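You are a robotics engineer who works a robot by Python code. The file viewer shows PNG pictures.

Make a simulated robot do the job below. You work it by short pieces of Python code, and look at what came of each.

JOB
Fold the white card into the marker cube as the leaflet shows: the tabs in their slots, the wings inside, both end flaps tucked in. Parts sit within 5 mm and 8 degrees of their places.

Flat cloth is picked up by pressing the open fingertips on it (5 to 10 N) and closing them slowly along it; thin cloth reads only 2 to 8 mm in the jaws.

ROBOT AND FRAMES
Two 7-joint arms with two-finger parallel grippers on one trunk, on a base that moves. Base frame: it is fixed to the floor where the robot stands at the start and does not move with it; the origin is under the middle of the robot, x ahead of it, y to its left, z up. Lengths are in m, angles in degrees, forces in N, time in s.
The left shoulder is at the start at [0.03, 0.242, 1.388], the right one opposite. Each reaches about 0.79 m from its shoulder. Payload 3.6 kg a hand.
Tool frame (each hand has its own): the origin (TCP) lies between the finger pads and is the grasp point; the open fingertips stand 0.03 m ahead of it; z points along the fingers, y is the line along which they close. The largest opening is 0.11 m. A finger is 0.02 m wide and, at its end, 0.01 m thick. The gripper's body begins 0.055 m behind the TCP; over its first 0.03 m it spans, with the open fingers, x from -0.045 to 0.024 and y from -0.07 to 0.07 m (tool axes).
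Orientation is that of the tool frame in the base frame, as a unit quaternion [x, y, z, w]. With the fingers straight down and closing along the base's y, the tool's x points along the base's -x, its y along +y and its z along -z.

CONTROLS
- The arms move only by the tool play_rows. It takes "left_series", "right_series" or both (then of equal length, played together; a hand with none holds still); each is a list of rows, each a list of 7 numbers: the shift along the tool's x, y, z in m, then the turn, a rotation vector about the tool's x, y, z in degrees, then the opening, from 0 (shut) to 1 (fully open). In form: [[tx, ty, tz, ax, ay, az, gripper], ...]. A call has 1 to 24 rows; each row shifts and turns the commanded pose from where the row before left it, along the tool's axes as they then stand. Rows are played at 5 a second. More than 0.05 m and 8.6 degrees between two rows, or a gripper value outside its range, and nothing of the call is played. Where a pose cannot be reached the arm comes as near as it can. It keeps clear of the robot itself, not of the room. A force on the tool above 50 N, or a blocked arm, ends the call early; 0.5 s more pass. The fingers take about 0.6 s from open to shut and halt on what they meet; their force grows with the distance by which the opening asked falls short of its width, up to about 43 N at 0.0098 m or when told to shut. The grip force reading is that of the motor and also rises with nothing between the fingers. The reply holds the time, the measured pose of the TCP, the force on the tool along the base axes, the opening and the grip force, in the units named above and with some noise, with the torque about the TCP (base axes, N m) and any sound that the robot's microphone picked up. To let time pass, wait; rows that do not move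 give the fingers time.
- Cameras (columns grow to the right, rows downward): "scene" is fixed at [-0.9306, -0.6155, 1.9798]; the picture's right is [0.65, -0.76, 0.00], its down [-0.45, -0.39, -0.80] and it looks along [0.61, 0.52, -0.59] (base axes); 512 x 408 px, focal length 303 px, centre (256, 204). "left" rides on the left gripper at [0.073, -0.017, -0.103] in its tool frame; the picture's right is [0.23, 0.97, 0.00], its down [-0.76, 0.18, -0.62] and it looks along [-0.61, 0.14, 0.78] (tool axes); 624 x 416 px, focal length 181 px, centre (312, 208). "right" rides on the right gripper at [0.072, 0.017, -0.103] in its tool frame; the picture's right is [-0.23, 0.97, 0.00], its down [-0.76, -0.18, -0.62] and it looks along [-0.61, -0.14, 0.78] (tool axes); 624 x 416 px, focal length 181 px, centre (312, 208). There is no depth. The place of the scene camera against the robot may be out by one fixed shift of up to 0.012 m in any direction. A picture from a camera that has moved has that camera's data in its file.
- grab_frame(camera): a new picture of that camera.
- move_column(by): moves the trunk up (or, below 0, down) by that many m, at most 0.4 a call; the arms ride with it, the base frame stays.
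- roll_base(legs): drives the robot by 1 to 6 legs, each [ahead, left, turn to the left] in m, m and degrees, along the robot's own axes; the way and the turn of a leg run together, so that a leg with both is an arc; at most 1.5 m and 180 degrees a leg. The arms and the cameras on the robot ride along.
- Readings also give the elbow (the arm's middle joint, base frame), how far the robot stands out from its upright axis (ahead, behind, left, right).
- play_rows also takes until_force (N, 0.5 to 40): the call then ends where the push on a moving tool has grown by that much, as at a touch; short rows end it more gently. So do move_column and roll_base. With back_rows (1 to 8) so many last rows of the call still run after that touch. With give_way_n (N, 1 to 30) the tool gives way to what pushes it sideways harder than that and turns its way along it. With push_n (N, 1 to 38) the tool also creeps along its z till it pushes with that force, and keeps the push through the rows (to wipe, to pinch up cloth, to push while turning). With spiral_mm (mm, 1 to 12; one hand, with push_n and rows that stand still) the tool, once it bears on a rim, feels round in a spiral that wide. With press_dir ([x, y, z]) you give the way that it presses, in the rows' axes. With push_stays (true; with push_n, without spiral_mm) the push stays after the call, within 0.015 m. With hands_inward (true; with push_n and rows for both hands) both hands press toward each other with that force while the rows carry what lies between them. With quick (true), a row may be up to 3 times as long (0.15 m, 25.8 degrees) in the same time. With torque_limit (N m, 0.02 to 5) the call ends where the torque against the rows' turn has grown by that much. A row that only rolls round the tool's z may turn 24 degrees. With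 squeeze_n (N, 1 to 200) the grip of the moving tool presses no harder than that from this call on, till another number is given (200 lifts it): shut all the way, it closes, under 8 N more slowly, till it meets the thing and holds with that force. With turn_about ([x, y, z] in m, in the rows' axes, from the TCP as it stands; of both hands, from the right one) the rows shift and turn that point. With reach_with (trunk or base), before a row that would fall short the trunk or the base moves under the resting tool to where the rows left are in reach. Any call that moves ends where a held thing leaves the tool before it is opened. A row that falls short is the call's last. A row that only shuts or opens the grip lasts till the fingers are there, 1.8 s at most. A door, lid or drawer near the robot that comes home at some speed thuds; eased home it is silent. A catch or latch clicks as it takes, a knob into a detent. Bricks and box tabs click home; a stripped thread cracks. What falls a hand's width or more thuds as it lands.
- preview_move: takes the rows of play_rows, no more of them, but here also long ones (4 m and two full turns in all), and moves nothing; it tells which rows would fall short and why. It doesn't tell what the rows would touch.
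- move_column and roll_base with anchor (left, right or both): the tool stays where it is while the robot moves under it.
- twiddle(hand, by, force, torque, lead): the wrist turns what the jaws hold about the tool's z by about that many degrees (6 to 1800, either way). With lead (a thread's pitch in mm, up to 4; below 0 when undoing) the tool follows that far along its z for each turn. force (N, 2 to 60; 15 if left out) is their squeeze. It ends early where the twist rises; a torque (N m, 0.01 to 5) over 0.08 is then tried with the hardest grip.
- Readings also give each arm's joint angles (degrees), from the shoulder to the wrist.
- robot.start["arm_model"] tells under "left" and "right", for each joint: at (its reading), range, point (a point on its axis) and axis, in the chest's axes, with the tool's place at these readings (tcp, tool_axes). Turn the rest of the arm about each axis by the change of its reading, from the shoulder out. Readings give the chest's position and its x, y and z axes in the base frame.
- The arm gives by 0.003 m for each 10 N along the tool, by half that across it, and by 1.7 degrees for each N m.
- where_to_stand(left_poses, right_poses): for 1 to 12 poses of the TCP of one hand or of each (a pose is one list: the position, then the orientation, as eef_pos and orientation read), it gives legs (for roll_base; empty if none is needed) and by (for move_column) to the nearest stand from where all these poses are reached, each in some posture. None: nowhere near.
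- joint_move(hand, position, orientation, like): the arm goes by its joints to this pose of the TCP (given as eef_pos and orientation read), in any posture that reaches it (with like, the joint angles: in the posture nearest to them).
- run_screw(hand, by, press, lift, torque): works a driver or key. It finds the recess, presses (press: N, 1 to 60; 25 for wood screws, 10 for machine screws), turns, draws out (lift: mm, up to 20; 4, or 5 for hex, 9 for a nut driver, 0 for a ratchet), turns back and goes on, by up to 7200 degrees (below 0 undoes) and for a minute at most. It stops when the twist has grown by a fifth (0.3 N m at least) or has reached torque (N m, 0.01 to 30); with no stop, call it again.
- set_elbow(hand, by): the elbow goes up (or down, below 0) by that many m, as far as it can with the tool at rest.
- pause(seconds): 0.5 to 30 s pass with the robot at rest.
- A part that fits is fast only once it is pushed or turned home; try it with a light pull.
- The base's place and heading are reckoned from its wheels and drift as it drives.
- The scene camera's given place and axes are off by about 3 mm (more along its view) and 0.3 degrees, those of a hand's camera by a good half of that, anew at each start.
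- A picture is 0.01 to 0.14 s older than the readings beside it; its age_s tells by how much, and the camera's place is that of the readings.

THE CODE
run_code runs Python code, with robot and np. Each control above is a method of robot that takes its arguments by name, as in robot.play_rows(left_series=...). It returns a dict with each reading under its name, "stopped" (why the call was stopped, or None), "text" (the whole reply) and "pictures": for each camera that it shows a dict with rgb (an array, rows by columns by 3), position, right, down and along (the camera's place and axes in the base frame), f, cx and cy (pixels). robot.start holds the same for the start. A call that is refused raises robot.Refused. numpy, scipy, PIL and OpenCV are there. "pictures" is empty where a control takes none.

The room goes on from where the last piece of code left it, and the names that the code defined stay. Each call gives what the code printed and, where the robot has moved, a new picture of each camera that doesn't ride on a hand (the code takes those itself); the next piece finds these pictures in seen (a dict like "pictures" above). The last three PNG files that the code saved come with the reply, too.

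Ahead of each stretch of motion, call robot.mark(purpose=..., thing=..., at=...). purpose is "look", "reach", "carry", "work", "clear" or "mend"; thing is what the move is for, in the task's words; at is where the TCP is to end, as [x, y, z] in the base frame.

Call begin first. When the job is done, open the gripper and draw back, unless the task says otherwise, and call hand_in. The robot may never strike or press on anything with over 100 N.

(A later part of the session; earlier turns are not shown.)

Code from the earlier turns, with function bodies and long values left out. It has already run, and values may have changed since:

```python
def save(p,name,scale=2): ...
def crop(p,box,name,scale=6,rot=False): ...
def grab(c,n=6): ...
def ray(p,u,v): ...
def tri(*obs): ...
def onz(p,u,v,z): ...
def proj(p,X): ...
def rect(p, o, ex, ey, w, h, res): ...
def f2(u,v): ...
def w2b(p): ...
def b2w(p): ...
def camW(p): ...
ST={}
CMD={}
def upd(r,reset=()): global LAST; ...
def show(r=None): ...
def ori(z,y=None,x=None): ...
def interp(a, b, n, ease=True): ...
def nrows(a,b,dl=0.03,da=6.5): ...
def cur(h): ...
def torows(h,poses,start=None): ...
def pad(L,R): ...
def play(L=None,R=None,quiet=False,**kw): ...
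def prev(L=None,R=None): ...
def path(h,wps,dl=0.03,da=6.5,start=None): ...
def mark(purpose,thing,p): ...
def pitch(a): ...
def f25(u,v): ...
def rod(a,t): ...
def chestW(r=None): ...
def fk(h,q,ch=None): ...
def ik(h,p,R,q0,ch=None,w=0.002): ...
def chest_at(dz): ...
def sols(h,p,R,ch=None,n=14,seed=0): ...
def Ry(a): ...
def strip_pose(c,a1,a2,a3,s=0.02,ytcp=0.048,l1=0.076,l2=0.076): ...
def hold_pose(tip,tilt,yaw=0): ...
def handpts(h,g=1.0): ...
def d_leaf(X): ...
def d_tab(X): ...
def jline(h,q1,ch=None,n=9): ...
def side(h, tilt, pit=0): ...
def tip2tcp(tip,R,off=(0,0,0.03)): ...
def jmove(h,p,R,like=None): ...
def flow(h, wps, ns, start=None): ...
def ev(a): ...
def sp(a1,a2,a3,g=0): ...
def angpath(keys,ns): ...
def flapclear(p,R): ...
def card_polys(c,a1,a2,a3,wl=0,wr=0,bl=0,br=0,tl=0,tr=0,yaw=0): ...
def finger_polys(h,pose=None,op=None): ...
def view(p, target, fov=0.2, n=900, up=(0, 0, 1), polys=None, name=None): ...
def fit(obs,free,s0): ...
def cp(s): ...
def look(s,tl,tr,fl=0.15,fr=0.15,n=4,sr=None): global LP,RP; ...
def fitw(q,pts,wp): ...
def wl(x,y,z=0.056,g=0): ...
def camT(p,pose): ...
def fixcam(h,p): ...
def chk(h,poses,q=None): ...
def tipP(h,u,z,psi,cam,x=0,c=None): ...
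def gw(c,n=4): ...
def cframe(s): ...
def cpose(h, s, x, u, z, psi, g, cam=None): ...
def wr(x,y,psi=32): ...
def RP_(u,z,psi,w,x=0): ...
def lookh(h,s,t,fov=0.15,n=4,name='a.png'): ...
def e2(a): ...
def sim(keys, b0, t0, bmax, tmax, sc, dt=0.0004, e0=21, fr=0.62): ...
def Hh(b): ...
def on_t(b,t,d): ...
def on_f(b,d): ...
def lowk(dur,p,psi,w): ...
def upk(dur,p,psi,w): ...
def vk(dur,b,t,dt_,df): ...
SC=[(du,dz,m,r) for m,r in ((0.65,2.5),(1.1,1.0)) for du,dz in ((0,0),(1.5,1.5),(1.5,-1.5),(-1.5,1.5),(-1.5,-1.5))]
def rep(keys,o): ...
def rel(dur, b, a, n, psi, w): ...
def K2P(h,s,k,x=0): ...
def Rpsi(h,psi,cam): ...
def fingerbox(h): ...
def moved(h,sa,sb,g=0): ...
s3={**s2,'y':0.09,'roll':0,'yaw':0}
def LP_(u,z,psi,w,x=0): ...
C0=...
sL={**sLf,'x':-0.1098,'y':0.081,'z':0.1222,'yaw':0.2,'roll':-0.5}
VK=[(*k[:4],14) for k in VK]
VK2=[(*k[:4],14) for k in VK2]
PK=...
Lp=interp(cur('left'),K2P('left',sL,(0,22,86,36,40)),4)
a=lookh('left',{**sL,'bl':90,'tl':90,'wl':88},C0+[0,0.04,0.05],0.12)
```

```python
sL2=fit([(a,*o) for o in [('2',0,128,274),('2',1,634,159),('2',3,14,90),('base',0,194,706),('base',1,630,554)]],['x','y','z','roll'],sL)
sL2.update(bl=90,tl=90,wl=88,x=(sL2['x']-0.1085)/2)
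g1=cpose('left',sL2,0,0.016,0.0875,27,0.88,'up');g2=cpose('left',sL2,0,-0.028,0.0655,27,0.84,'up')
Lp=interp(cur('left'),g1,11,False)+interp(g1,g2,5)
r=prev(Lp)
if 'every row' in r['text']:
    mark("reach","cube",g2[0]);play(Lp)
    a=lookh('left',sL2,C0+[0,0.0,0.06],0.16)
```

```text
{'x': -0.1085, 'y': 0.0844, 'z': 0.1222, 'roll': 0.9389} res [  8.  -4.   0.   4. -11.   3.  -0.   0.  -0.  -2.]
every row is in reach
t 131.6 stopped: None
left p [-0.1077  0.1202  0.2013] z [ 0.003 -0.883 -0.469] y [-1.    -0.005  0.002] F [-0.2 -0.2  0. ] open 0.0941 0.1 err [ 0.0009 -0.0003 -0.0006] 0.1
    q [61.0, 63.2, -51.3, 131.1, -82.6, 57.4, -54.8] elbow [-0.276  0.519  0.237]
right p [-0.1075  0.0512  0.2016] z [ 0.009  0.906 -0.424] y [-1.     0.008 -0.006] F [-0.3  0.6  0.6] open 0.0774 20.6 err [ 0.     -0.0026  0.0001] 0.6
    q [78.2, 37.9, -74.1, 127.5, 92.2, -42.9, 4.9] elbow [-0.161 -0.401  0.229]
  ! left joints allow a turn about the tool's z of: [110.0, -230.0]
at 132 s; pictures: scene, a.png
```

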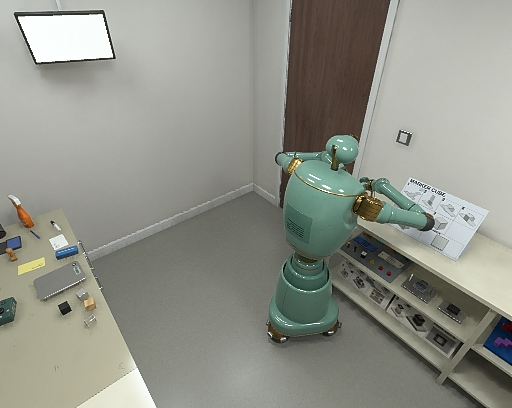

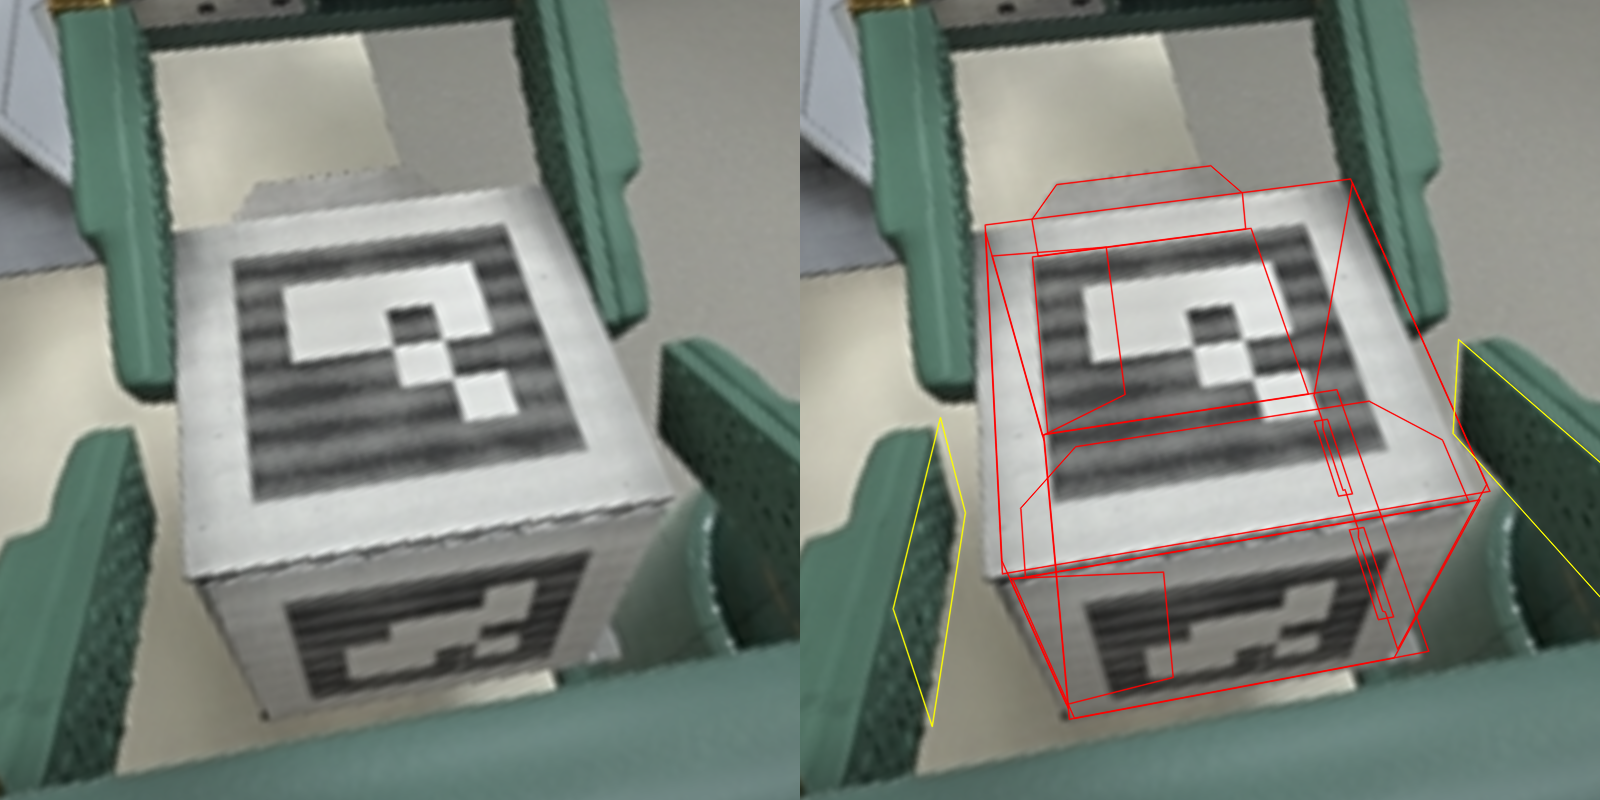

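```python
p,R,_=cur('left');p=p+[0.0008,0,0]
play([(p,R,0)]*4,squeeze_n=24,quiet=True)
if LAST['left_finger_force']<12: play([(p,R,0)]*2,quiet=True)
print(LAST['left_opening'],LAST['left_finger_force'])
assert 0.074<LAST['left_opening']<0.080 and LAST['left_finger_force']>12
p,R,_=cur('right');p=ST['right'][0];CMD['right']=(p,R);zz=R.apply([0,0,1])
s4={**s3,'x':-0.1065,'y':0.0855,'z':0.1215,'bl':90,'tl':90,'wl':88,'br':-2,'tr':57}
def RP_(u,z,psi,w,x=0): return cpose('right',s4,x,u,z,psi,w/0.11)
R1=[(p,R,0.86),(p-zz*0.004,R,0.86),(p-zz*0.025,R,0.86),(p-zz*0.05,R,0.86)]
e_=RP_(0.099,-0.005,0,0.014);m_=interp(R1[-1],e_,14,False)
R2=flow('right',[(RP_(0.06,0.07,15,0)[0],m_[4][1],0.3),(RP_(0.102,0.025,5,0)[0],m_[10][1],e_[2]),e_],[5,6,3],start=R1[-1])
r=prev(None,R1+R2)
if 'every row' in r['text']:
    mark("reach","right end flap",e_[0]);play(None,R1+R2,squeeze_n=200)
    b=lookh('right',s4,C0+[0,-0.09,0.025],0.14)
    a=lookh('left',sL2,C0+[0,0.0,0.06],0.16,name='b.png')
```

```text
0.0774 20.8
every row is in reach
t 138.4 stopped: None
left p [-0.1073  0.1208  0.2006] z [-0.002 -0.884 -0.468] y [-1.    -0.     0.004] F [-0.8 -0.8 -0.3] open 0.0774 20.9 err [ 0.0006  0.0003 -0.0013] 0.3
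    q [61.0, 62.9, -51.3, 130.6, -82.2, 57.9, -55.6] elbow [-0.272  0.521  0.236]
right p [-0.1068 -0.0821  0.117 ] z [0.01  1.    0.007] y [-0.008 -0.006  1.   ] F [ 0.1 -0.4 -0.3] open 0.0136 0.1 err [-0.0003  0.0001  0.0005] 0.8
    q [31.8, 53.8, -46.7, 116.3, 155.8, -47.9, 8.4] elbow [-0.316 -0.473  0.147]
  ! right joints allow a turn about the tool's z of: [170.0, -240.0]
at 138 s; pictures: scene, a.png, b.png
```

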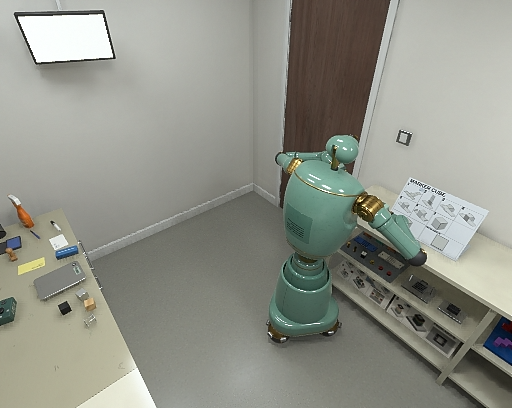

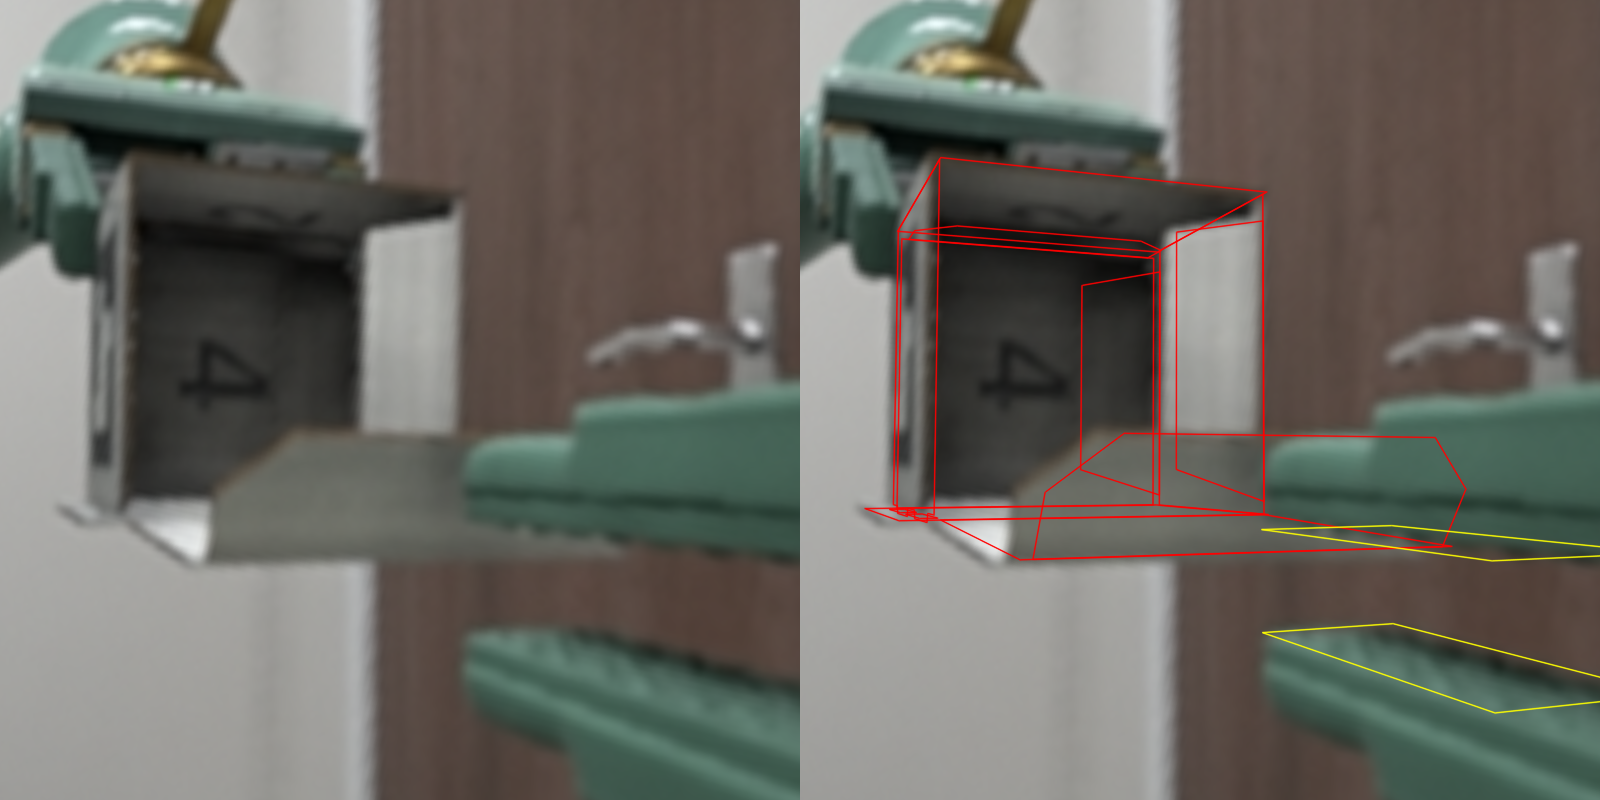

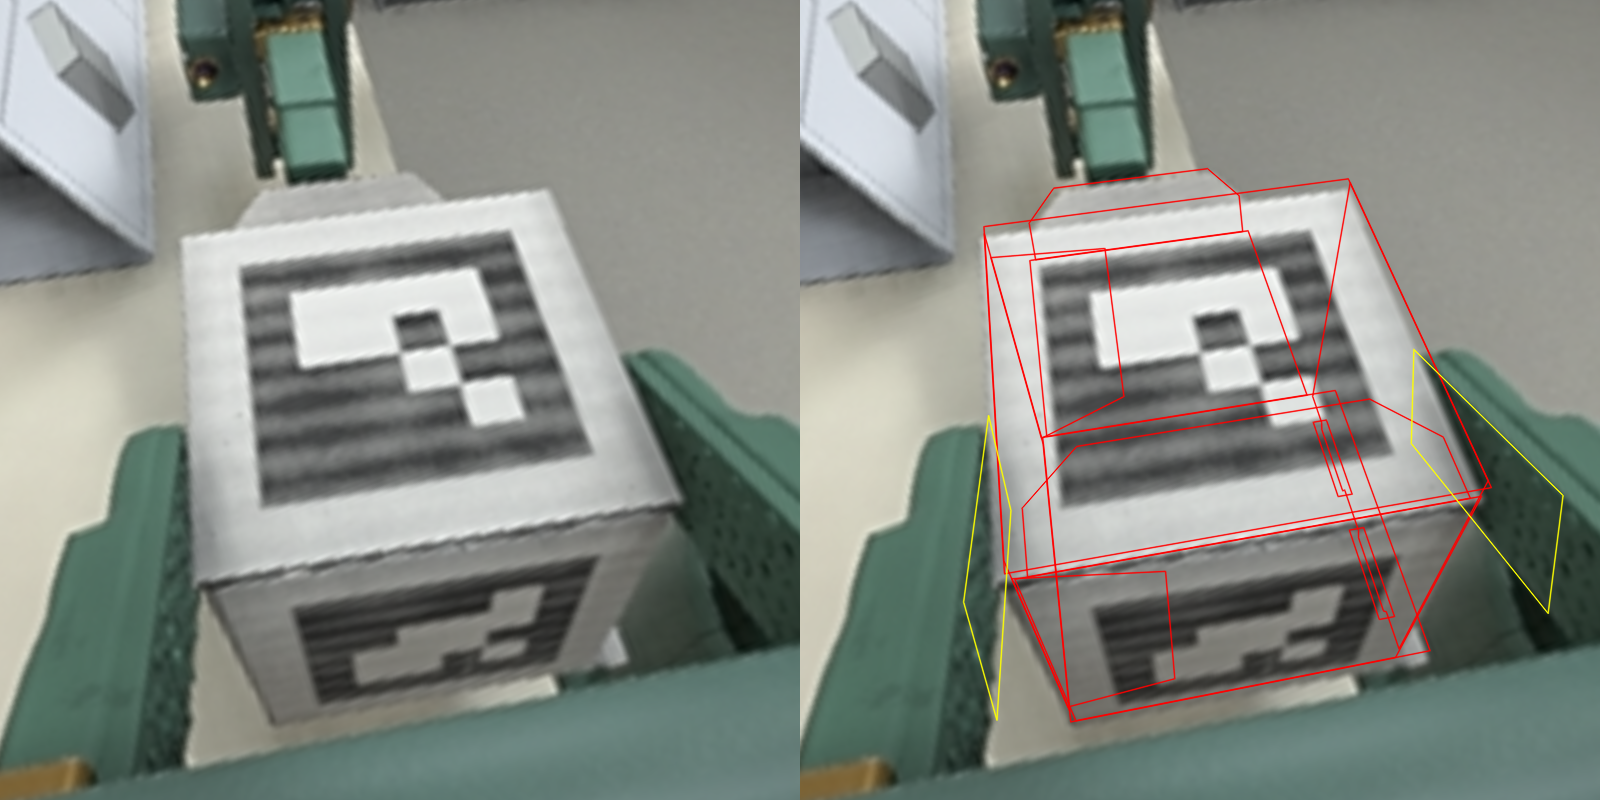

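```python
s5=fit([(b,*o) for o in [('2',2,132,158),('2',3,464,192),('2',1,94,234),('3',10,124,517),('base',2,88,523),('f-1',2,196,565),('t-1',4,214,492),('t-1',3,295,430),('f-1',1,628,553),('w-1',2,366,230)]],['x','y','z','yaw','br','tr'],{**s4,'roll':0.8})
view(b['src'],C0+[0,-0.09,0.025],0.14,polys=cp(s5),name='a.png')
sLb=fit([(a,*o) for o in [('2',0,195,586),('2',1,683,502),('2',2,548,190),('2',3,181,239),('base',0,273,722),('base',1,627,661)]],['x','y','z','yaw','roll'],sL2)
keys=[rel(0.05,-2,22,-3,0,14)]+[(0.4,*k[1:]) for k in VK]
rep(keys,sim(keys,0,57,0,113,SC+[(3,0,.65,2.5),(-3,0,.65,2.5)],dt=1.5e-4))
```

```text
{'x': -0.1075, 'y': 0.0874, 'z': 0.1216, 'yaw': -1.0348, 'br': -1.603, 'tr': 64.0738} res [-1.  2. -5.  1.  1. -5. -0. -1.  0. -1. -1. -0.  2.  1. -3.  1.  4. -2.  2.  3.]
{'x': -0.1077, 'y': 0.0851, 'z': 0.1201, 'yaw': -0.3123, 'roll': 0.6786} res [ 5. -1.  1.  1. -1.  0.  2. -3. -6.  5. -3. -2.]
[96.5 -5.6  0.  14. ] b/t: 0/57 0/57 0/57 0/57 0/57 0/57 0/57 0/57 0/57 0/57 0/57 0/57 Tu 86..86 Tz 18.4..18.4 F 0.0
[76.4 12.9  0.  14. ] b/t: 4/80 4/78 4/77 5/83 5/83 4/80 4/78 4/78 6/83 5/84 3/75 6/88 Tu 72..79 Tz 25.6..30.8 F 1.0
[67.  26.5  0.  14. ] b/t: 16/94 13/133 15/91 18/97 17/104 16/94 14/141 15/91 18/97 17/104 12/126 19/107 Tu 52..66 Tz 27.3..43.0 F 13.2
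[57. 39.  2. 14.] b/t: 29/103 25/157 27/101 31/103 30/114 29/103 24/144 27/101 31/103 30/114 24/154 32/115 Tu 44..52 Tz 30.9..54.2 F 13.2
[44.1 51.9 15.6 14. ] b/t: 44/106 40/159 42/107 46/104 46/118 44/106 38/147 42/107 46/104 46/118 38/159 48/116 Tu 28..37 Tz 39.8..64.7 F 13.2
[26.7 61.7 31.4 14. ] b/t: 61/109 57/164 60/114 63/105 64/122 61/109 54/151 60/114 63/105 64/121 55/166 65/116 Tu 9..26 Tz 46.8..70.8 F 13.2
at 138 s; pictures: a.png
```

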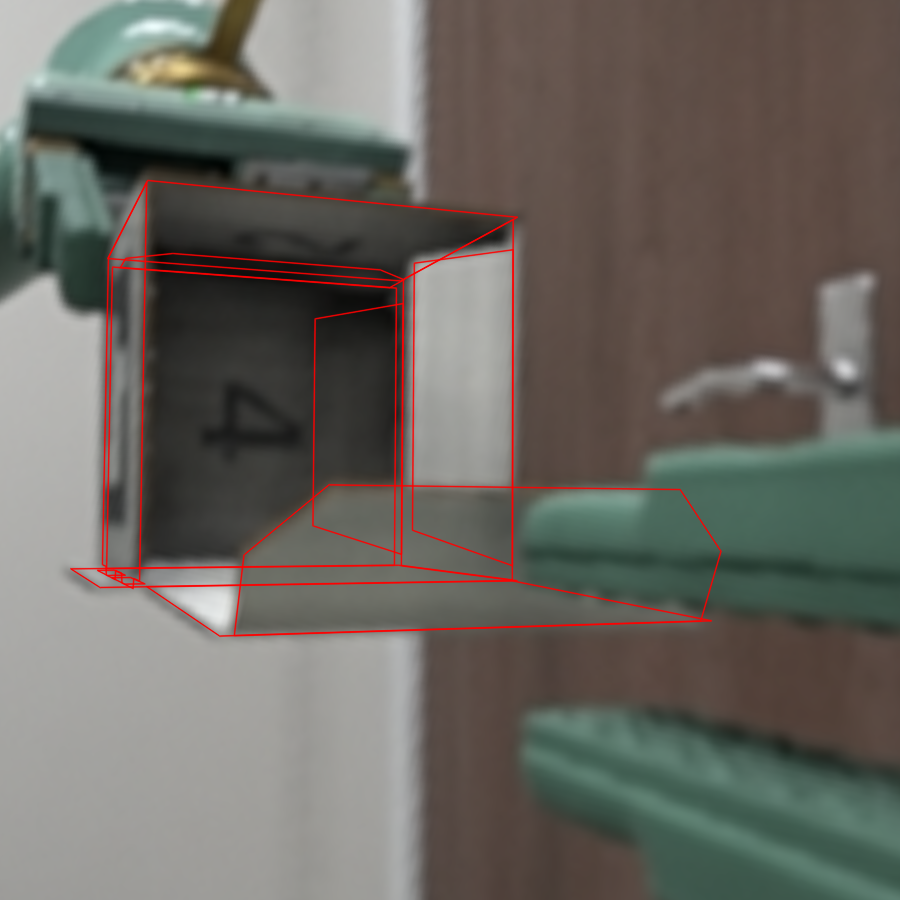

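```python
VKr=[rel(0,3,4,-1,0,14),rel(0,12,-4,0,0,14),rel(0,28,-8,1.5,2,14),vk(0,45,107,12,10),vk(0,62,110,12,11)]
VKr=[(*k[:4],14) for k in VKr]
keys=[rel(0.05,-2,22,-3,0,14)]+[(0.4,*k[1:]) for k in VKr]
rep(keys,sim(keys,0,60,0,118,SC+[(3,0,.65,2.5),(-3,0,.65,2.5),(2,3,.65,2.5),(0,-3,.65,2.5)],dt=1.5e-4))
```

```text
[96.5 -5.6  0.  14. ] b/t: 0/60 0/60 0/60 0/60 0/60 0/60 0/60 0/60 0/60 0/60 0/60 0/60 0/60 0/60 Tu 85..85 Tz 19.0..19.0 F 0.0
[78.4  2.9  0.  14. ] b/t: 0/77 0/74 0/72 1/82 0/82 0/79 0/75 0/73 0/83 0/82 0/69 1/87 0/73 0/76 Tu 75..82 Tz 21.0..23.7 F 0.6
[68.9 15.5  0.  14. ] b/t: 11/108 10/97 9/102 12/112 12/125 10/107 10/97 9/102 12/112 12/125 9/91 12/127 10/93 11/119 Tu 56..69 Tz 30.6..34.7 F 2.8
[57.7 36.2  2.  14. ] b/t: 30/111 28/98 28/110 31/111 29/122 29/111 28/98 28/110 31/111 32/133 27/96 30/121 28/92 28/123 Tu 42..54 Tz 45.1..54.5 F 3.0
[44.2 52.  15.  14. ] b/t: 47/107 45/95 46/110 48/105 47/119 47/107 45/95 46/110 48/104 49/128 44/97 47/115 45/88 45/121 Tu 26..37 Tz 57.5..68.9 F 3.0
[26.8 61.9 30.3 14. ] b/t: 64/111 61/99 63/119 65/105 64/121 64/111 61/99 63/119 64/105 67/132 60/104 65/114 61/92 62/124 Tu 8..16 Tz 61.2..75.3 F 2.9
at 138 s; pictures: none, as the robot has not moved
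```

```python
s5.update(y=0.0868,yaw=-0.6,z=0.1212)
Rp=flow('right',[K2P('right',s5,k) for k in VKr],[3,3,3,3,4])
mark("work","right end flap (fold up)",Rp[-1][0]);play(None,Rp)
b=lookh('right',{**s5,'br':62,'tr':112},C0+[0,-0.05,0.06],0.12)
a=lookh('left',{**sLb,'br':62,'tr':112},C0+[0,-0.02,0.07],0.14,name='b.png')
```

```text
t 142.1 stopped: None
left p [-0.1076  0.1206  0.2011] z [ 0.005 -0.883 -0.47 ] y [-1.    -0.005 -0.002] F [-0.4  1.3 -0.3] open 0.0774 20.7 err [ 0.0002  0.0001 -0.0008] 0.1
    q [61.1, 63.2, -51.2, 131.1, -82.6, 57.4, -54.9] elbow [-0.278  0.518  0.236]
right p [-0.1071 -0.0062  0.1994] z [ 0.02   0.872 -0.489] y [0.005 0.489 0.872] F [ 0.1 -0.2  0.5] open 0.0139 0.4 err [ 0.0014 -0.0006  0.0024] 0.6
    q [79.6, 48.6, -73.2, 131.2, 102.9, -45.9, 88.0] elbow [-0.19  -0.447  0.249]
  ! right joints allow a turn about the tool's z of: [150.0, -270.0]
at 142 s; pictures: scene, a.png, b.png
```

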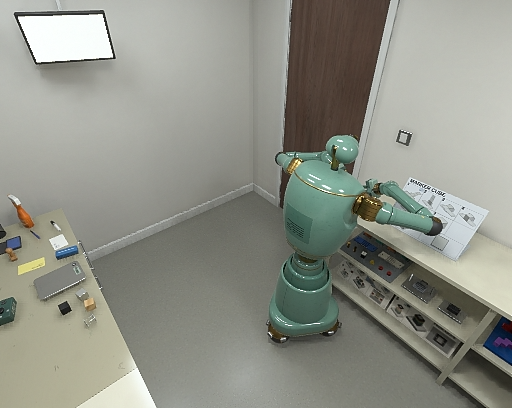

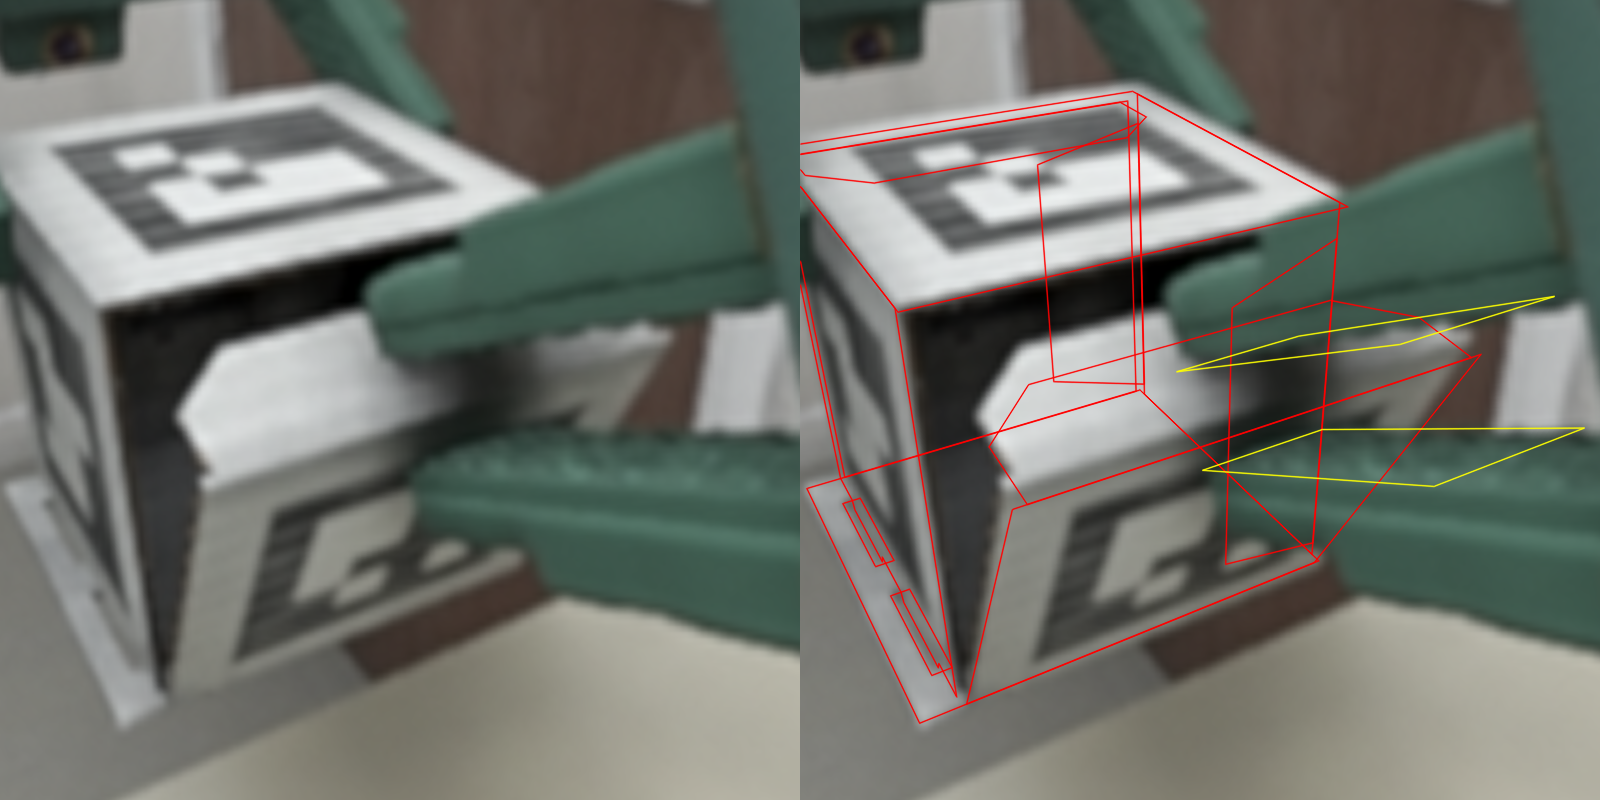

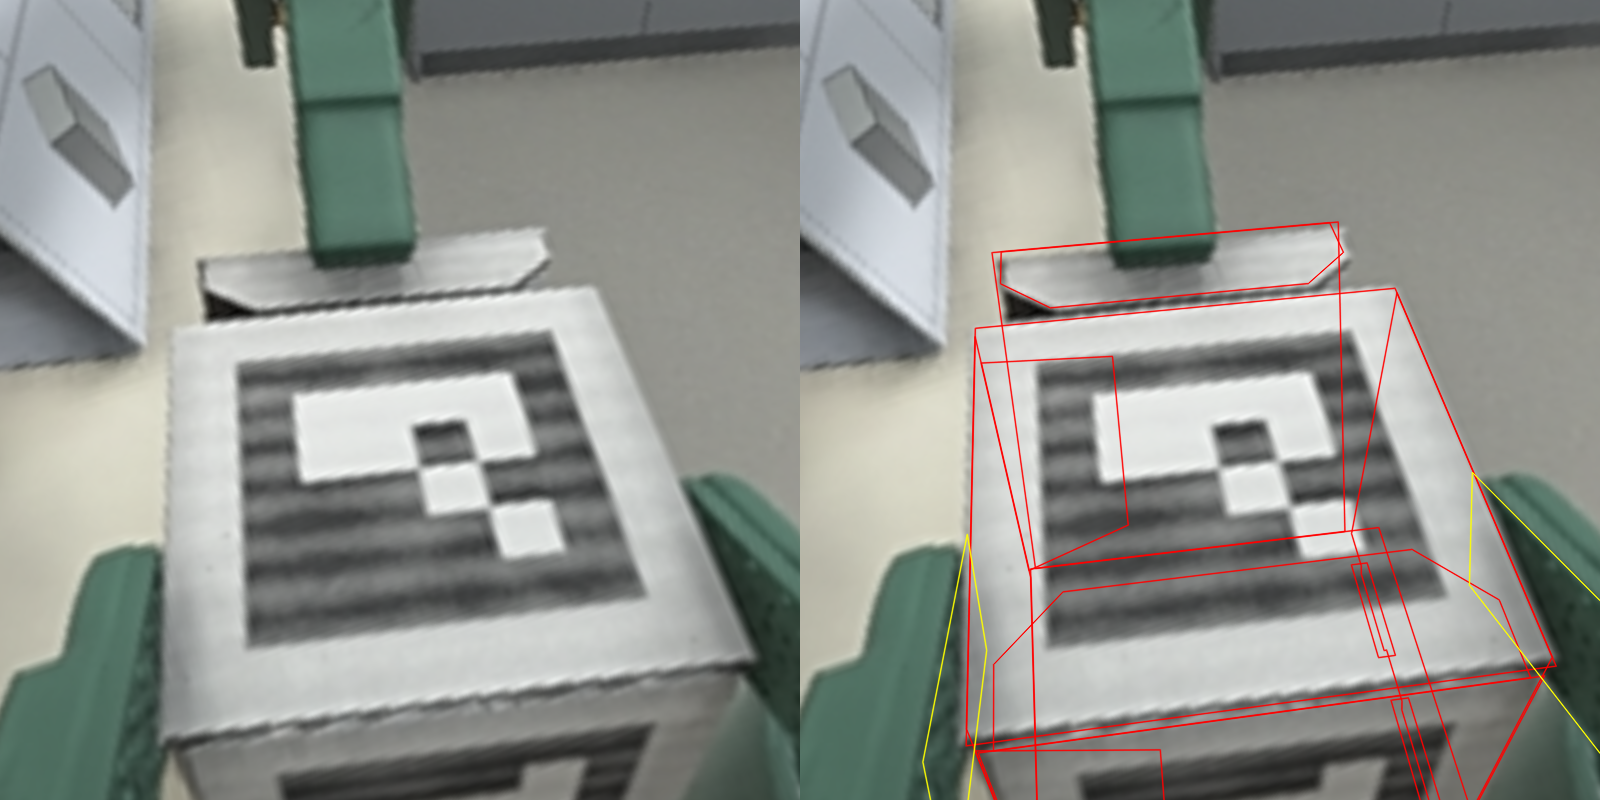

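```python
s6=fit([(b,*o) for o in [('2',2,104,311),('2',0,340,82),('base',2,123,727),('base',1,4,487),('3',10,162,697),('f-1',2,202,487),('t-1',4,176,416),('t-1',3,221,345),('f-1',1,678,336)]],['x','y','z','br','tr'],{**s5,'br':62,'tr':110})
fit([(a,*o) for o in [('t-1',2,253,312),('t-1',3,513,286),('t-1',4,551,257),('t-1',1,205,288),('f-1',1,198,261),('f-1',2,544,229)]],['br','tr'],{**sLb,'br':62,'tr':110})
be,th=s6['br'],s6['tr'];print('T',Hh(be)+22*e2(be+th))
kc=np.array(VKr[-1][1:4])
print('hand rel corner (a,n)',(kc[:2]-Hh(be))@e2(kc[2]),(kc[:2]-Hh(be))@e2(kc[2]+90))
kl=np.array(VK[-1][1:4]);print('left was',(kl[:2]-Hh(62))@e2(kl[2]),(kl[:2]-Hh(62))@e2(kl[2]+90))
c_,Q_=cframe(s6);print(Q_.inv().apply(ST['right'][0]+ST['right'][1].apply([0,0,0.03])-c_)*[1,-1,1]-[0,0.0387,0],kc)
```

```text
{'x': -0.1078, 'y': 0.0844, 'z': 0.1226, 'br': 64.7358, 'tr': 101.8496} res [-5. -2. -4.  5. -2. -0.  2.  2. -4.  3.  3. -2.  5. -2.  1.  1.  0. -2.]
{'br': 66.0949, 'tr': 106.4387} res [-4.  0.  1.  1. -1. -1. -7.  0. -8. -3.  0. -3.]
T [10.3963 72.4779]
hand rel corner (a,n) -7.104038178255538 -2.1711286622441
left was -9.165297589971892 0.8284669392196246
[0.002  0.0248 0.063 ] [26.7586 61.9147 30.3073]
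at 142 s; pictures: none, as the robot has not moved
```

```python
s7={**s5,'y':s5['y']-0.0021,'z':s5['z']-0.0024}
Rp=flow('right',[K2P('right',s7,k) for k in VK2],[3,4])
mark("work","right end flap (tuck in)",Rp[-1][0]);play(None,Rp,until_force=5)
b=lookh('right',{**s6,'br':78,'tr':101},C0+[0,-0.045,0.06],0.12)
a=lookh('left',{**sLb,'br':78,'tr':101},C0+[0,-0.02,0.07],0.14,name='b.png')
```

```text
t 144.0 stopped: None
left p [-0.1076  0.121   0.2008] z [ 0.005 -0.883 -0.47 ] y [-1.    -0.005 -0.002] F [-0.2  0.5  1.1] open 0.0774 20.5 err [ 0.0002  0.0004 -0.0011] 0.1
    q [61.0, 63.1, -51.2, 131.1, -82.5, 57.5, -55.0] elbow [-0.278  0.518  0.236]
right p [-0.1079  0.0119  0.206 ] z [ 0.021  0.798 -0.602] y [0.005 0.602 0.798] F [ 0.4 -0.1  0.5] open 0.0139 1.0 err [0.0004 0.0006 0.0008] 0.7
    q [88.0, 42.5, -76.5, 130.0, 101.8, -54.5, 100.8] elbow [-0.158 -0.422  0.279]
  ! right joints allow a turn about the tool's z of: [140.0, -280.0]
at 144 s; pictures: scene, a.png, b.png
```

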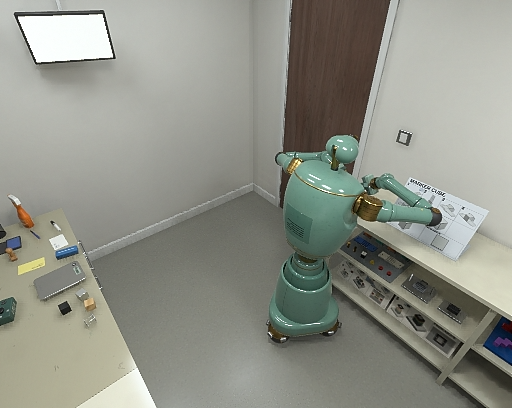

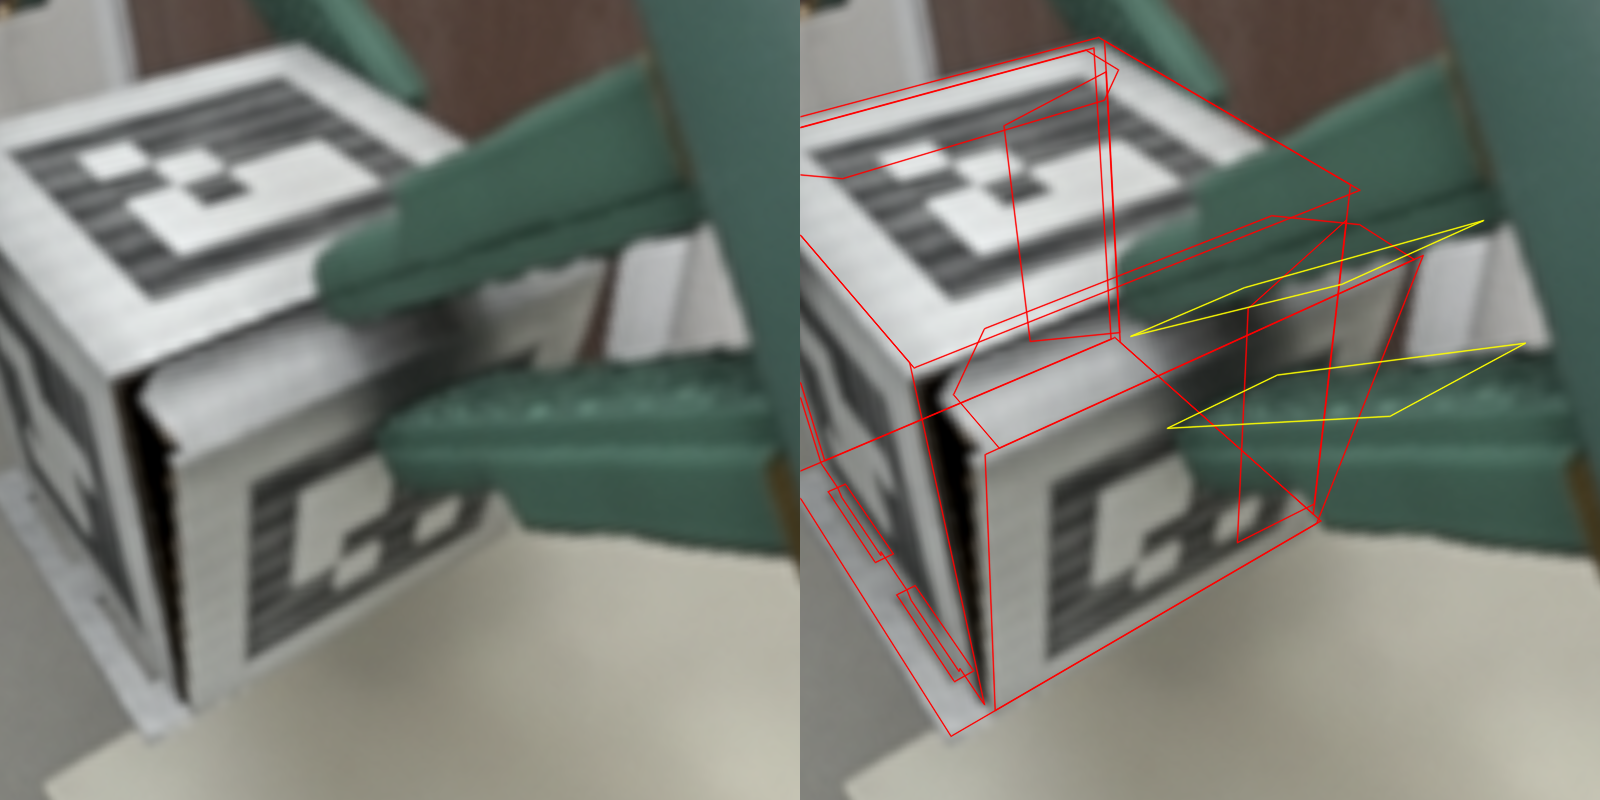

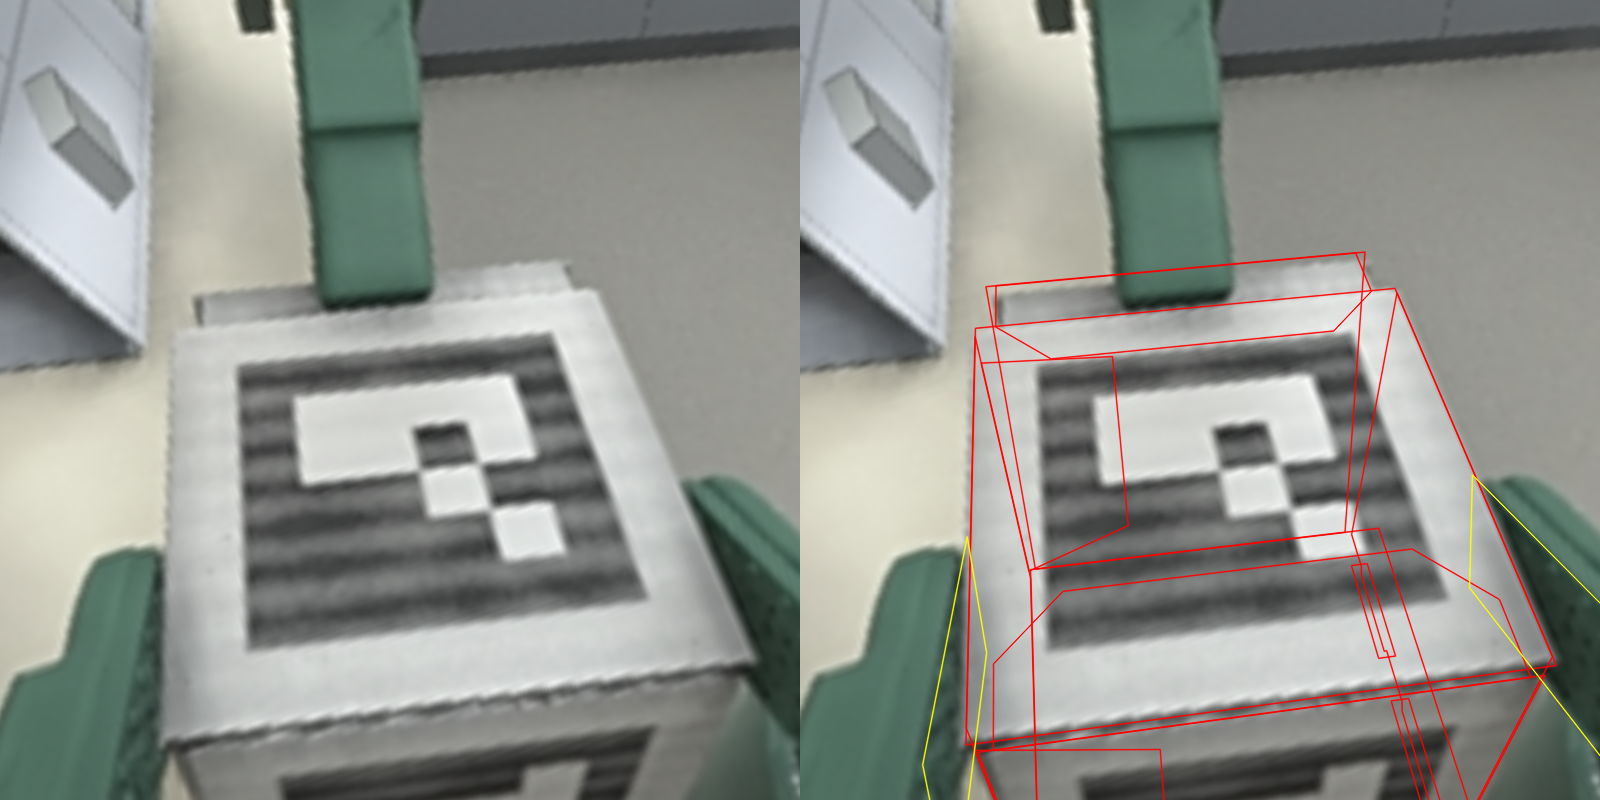

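```python
PK=[lowk(0,on_f(b_,9.3),38,w_) for b_,w_ in ((78.5,18),(79.5,22),(81,26),(83,30),(85,30),(87,30),(88.5,30),(90,30),(91,30),(92,30),(93,30),(93.8,30),(93.8,30),(93.8,30))]
play(None,[K2P('right',s7,k) for k in PK],until_force=6)
b=lookh('right',{**s6,'br':90,'tr':90},C0+[0,-0.04,0.05],0.13)
a=lookh('left',{**sLb,'br':90,'tr':90},C0+[0,-0.01,0.07],0.14,name='b.png')
```

```text
t 147.2 stopped: stopped in row 12 (right hand): the force on the tool changed by as much as was asked; the commanded pose now lies on the row's line, as far along as the tool got
left p [-0.1073  0.1234  0.2022] z [ 0.005 -0.883 -0.47 ] y [-1.    -0.005 -0.002] F [0.2 1.3 0.5] open 0.0774 20.4 err [0.0006 0.0028 0.0003] 0.1
    q [60.9, 63.5, -50.9, 131.0, -82.0, 57.6, -55.5] elbow [-0.274  0.519  0.237]
right p [-0.1071  0.032   0.2142] z [ 0.017  0.794 -0.608] y [0.005 0.608 0.794] F [ 0.3 -1.7  0.4] open 0.0298 0.4 err [0. 0. 0.] 0.0
    q [90.2, 38.3, -77.0, 128.3, 100.8, -55.5, 104.8] elbow [-0.143 -0.401  0.283]
  ! right joints allow a turn about the tool's z of: [70.0, -280.0]
  ! stopped in row 12 (right hand): the force on the tool changed by as much as was asked; the commanded pose now lies on the row's line, as far along as the tool got
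at 147 s; pictures: scene, a.png, b.png
```

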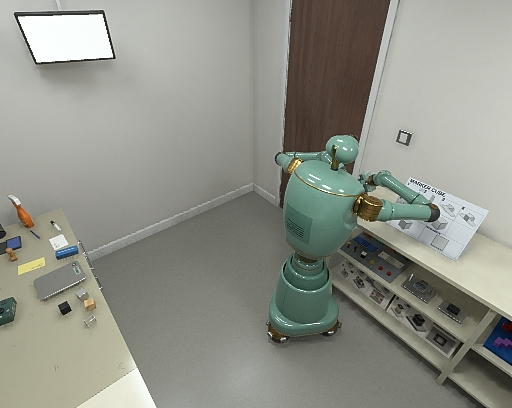

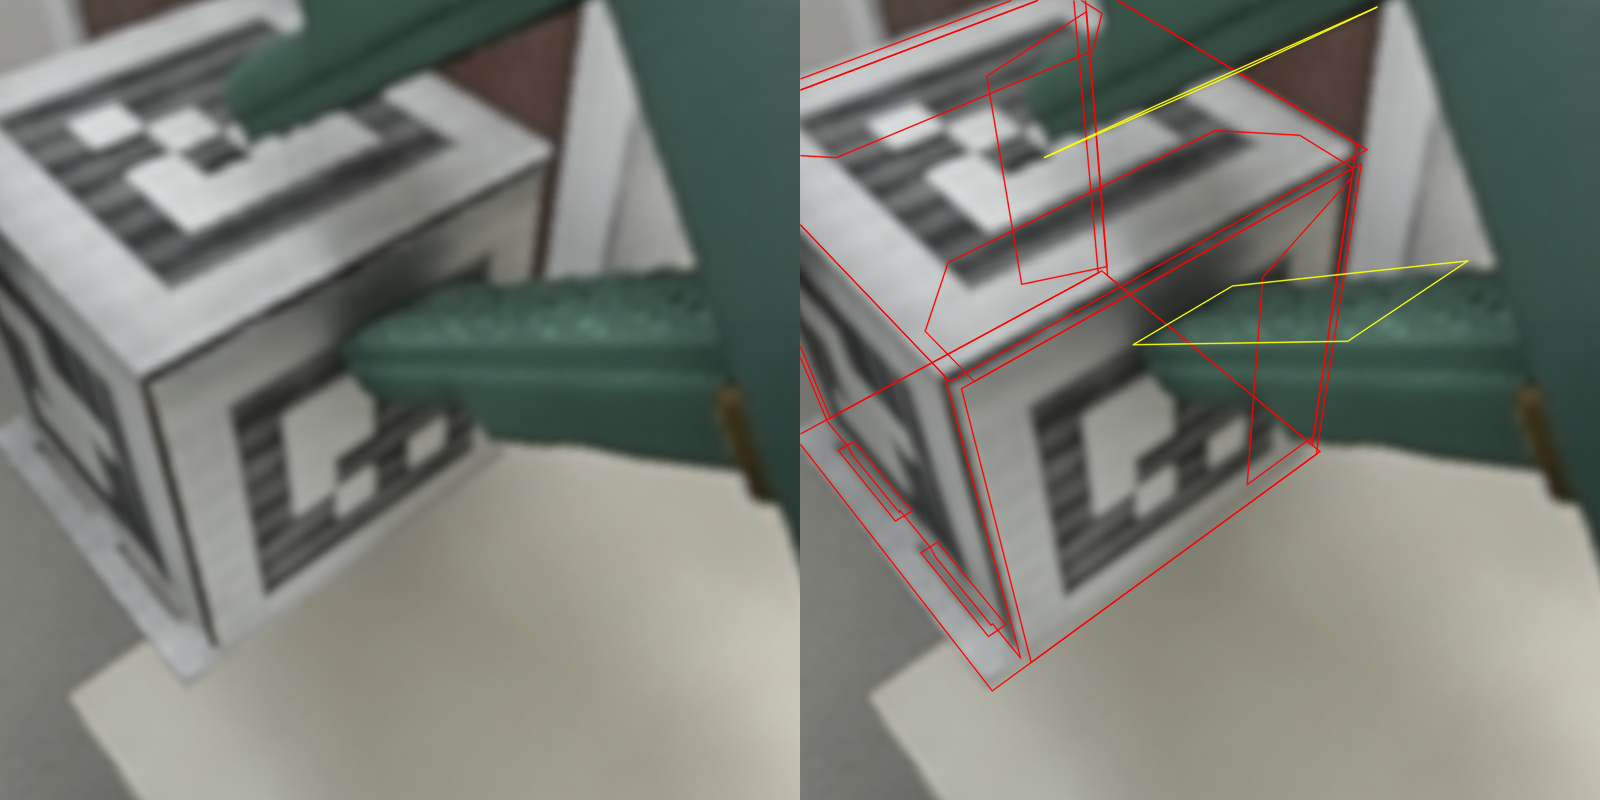

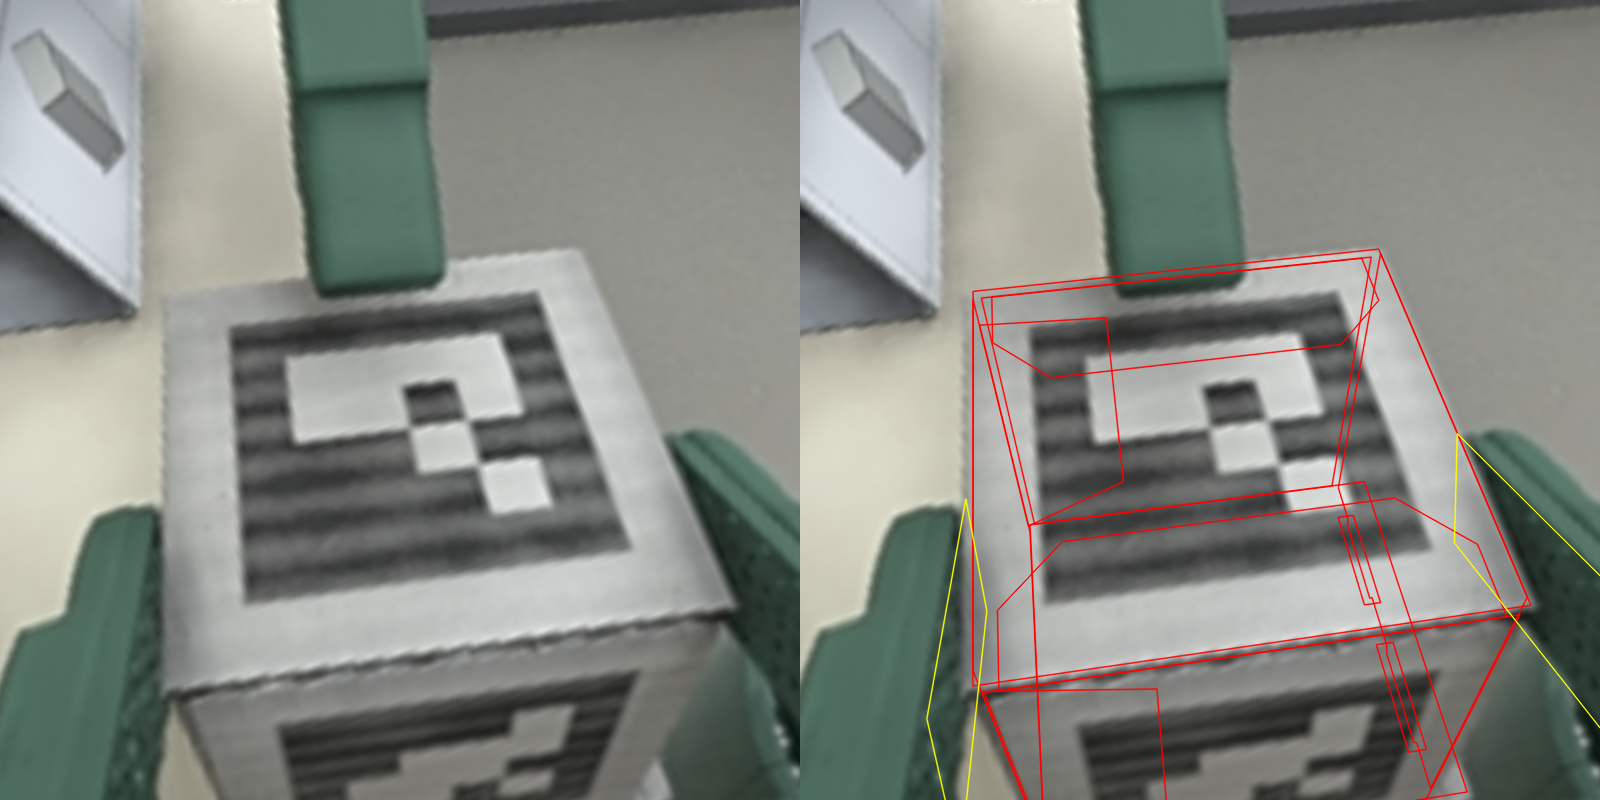

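```python
pr,Rr,_=cur('right')
Rp=flow('right',[(pr+[0,-0.03,0.008],Rr,0.3),(np.array([-0.11,-0.13,0.19]),Rpsi('right',42,'near'),1.0)],[3,6])
pl=ST['left'][0];Rl_=CMD['left'][1];CMD['left']=(pl,Rl_)
sa={**sLb,'y':sLb['y']+0.0026,'z':sLb['z']+0.0016};sb={**sa,'x':-0.008,'y':0.008,'z':0.010,'roll':0.2}
e_=moved('left',sa,sb)
Lp=[cur('left')]*3+flow('left',[(e_[0]+[-0.01,0.01,0.04],e_[1],0),e_],[8,4])
r=prev(Lp,Rp)
if 'every row' in r['text']:
    mark("carry","marker cube",e_[0]-[0,0,0.007]);play(Lp,Rp,quiet=True)
    play([(e_[0]-[0,0,0.0015*i],e_[1],0) for i in range(1,10)],until_force=2.5)
    C0=np.array([-0.008,0.008,0.0028]);sf={**sb,'z':0.0028,'br':90,'tr':90,'wr':88}
    b=lookh('right',sf,C0+[0,0,0.04],0.18)
```

```text
every row is in reach
t 152.5 stopped: stopped in row 7 (left hand): the force on the tool changed by as much as was asked; the commanded pose now lies on the row's line, as far along as the tool got
left p [-0.0064  0.0431  0.0847] z [ 0.005 -0.885 -0.466] y [-1.    -0.005 -0.002] F [-0.7  0.7 -0.3] open 0.0774 20.4 err [0. 0. 0.] 0.0
    q [60.3, 38.2, -62.2, 100.3, -90.4, 56.4, -68.9] elbow [-0.203  0.425  0.166]
right p [-0.1111 -0.1299  0.1888] z [ 0.002  0.748 -0.663] y [0.002 0.663 0.748] F [-1.1 -0.  -0.5] open 0.11 0.0 err [-0.0011  0.0001 -0.0012] 0.5
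    q [82.2, 68.9, -70.8, 132.4, 127.6, -62.2, 71.9] elbow [-0.268 -0.518  0.29 ]
  ! left joints allow a turn about the tool's z of: [100.0, -240.0]
  ! stopped in row 7 (left hand): the force on the tool changed by as much as was asked; the commanded pose now lies on the row's line, as far along as the tool got
at 152 s; pictures: scene, a.png
```

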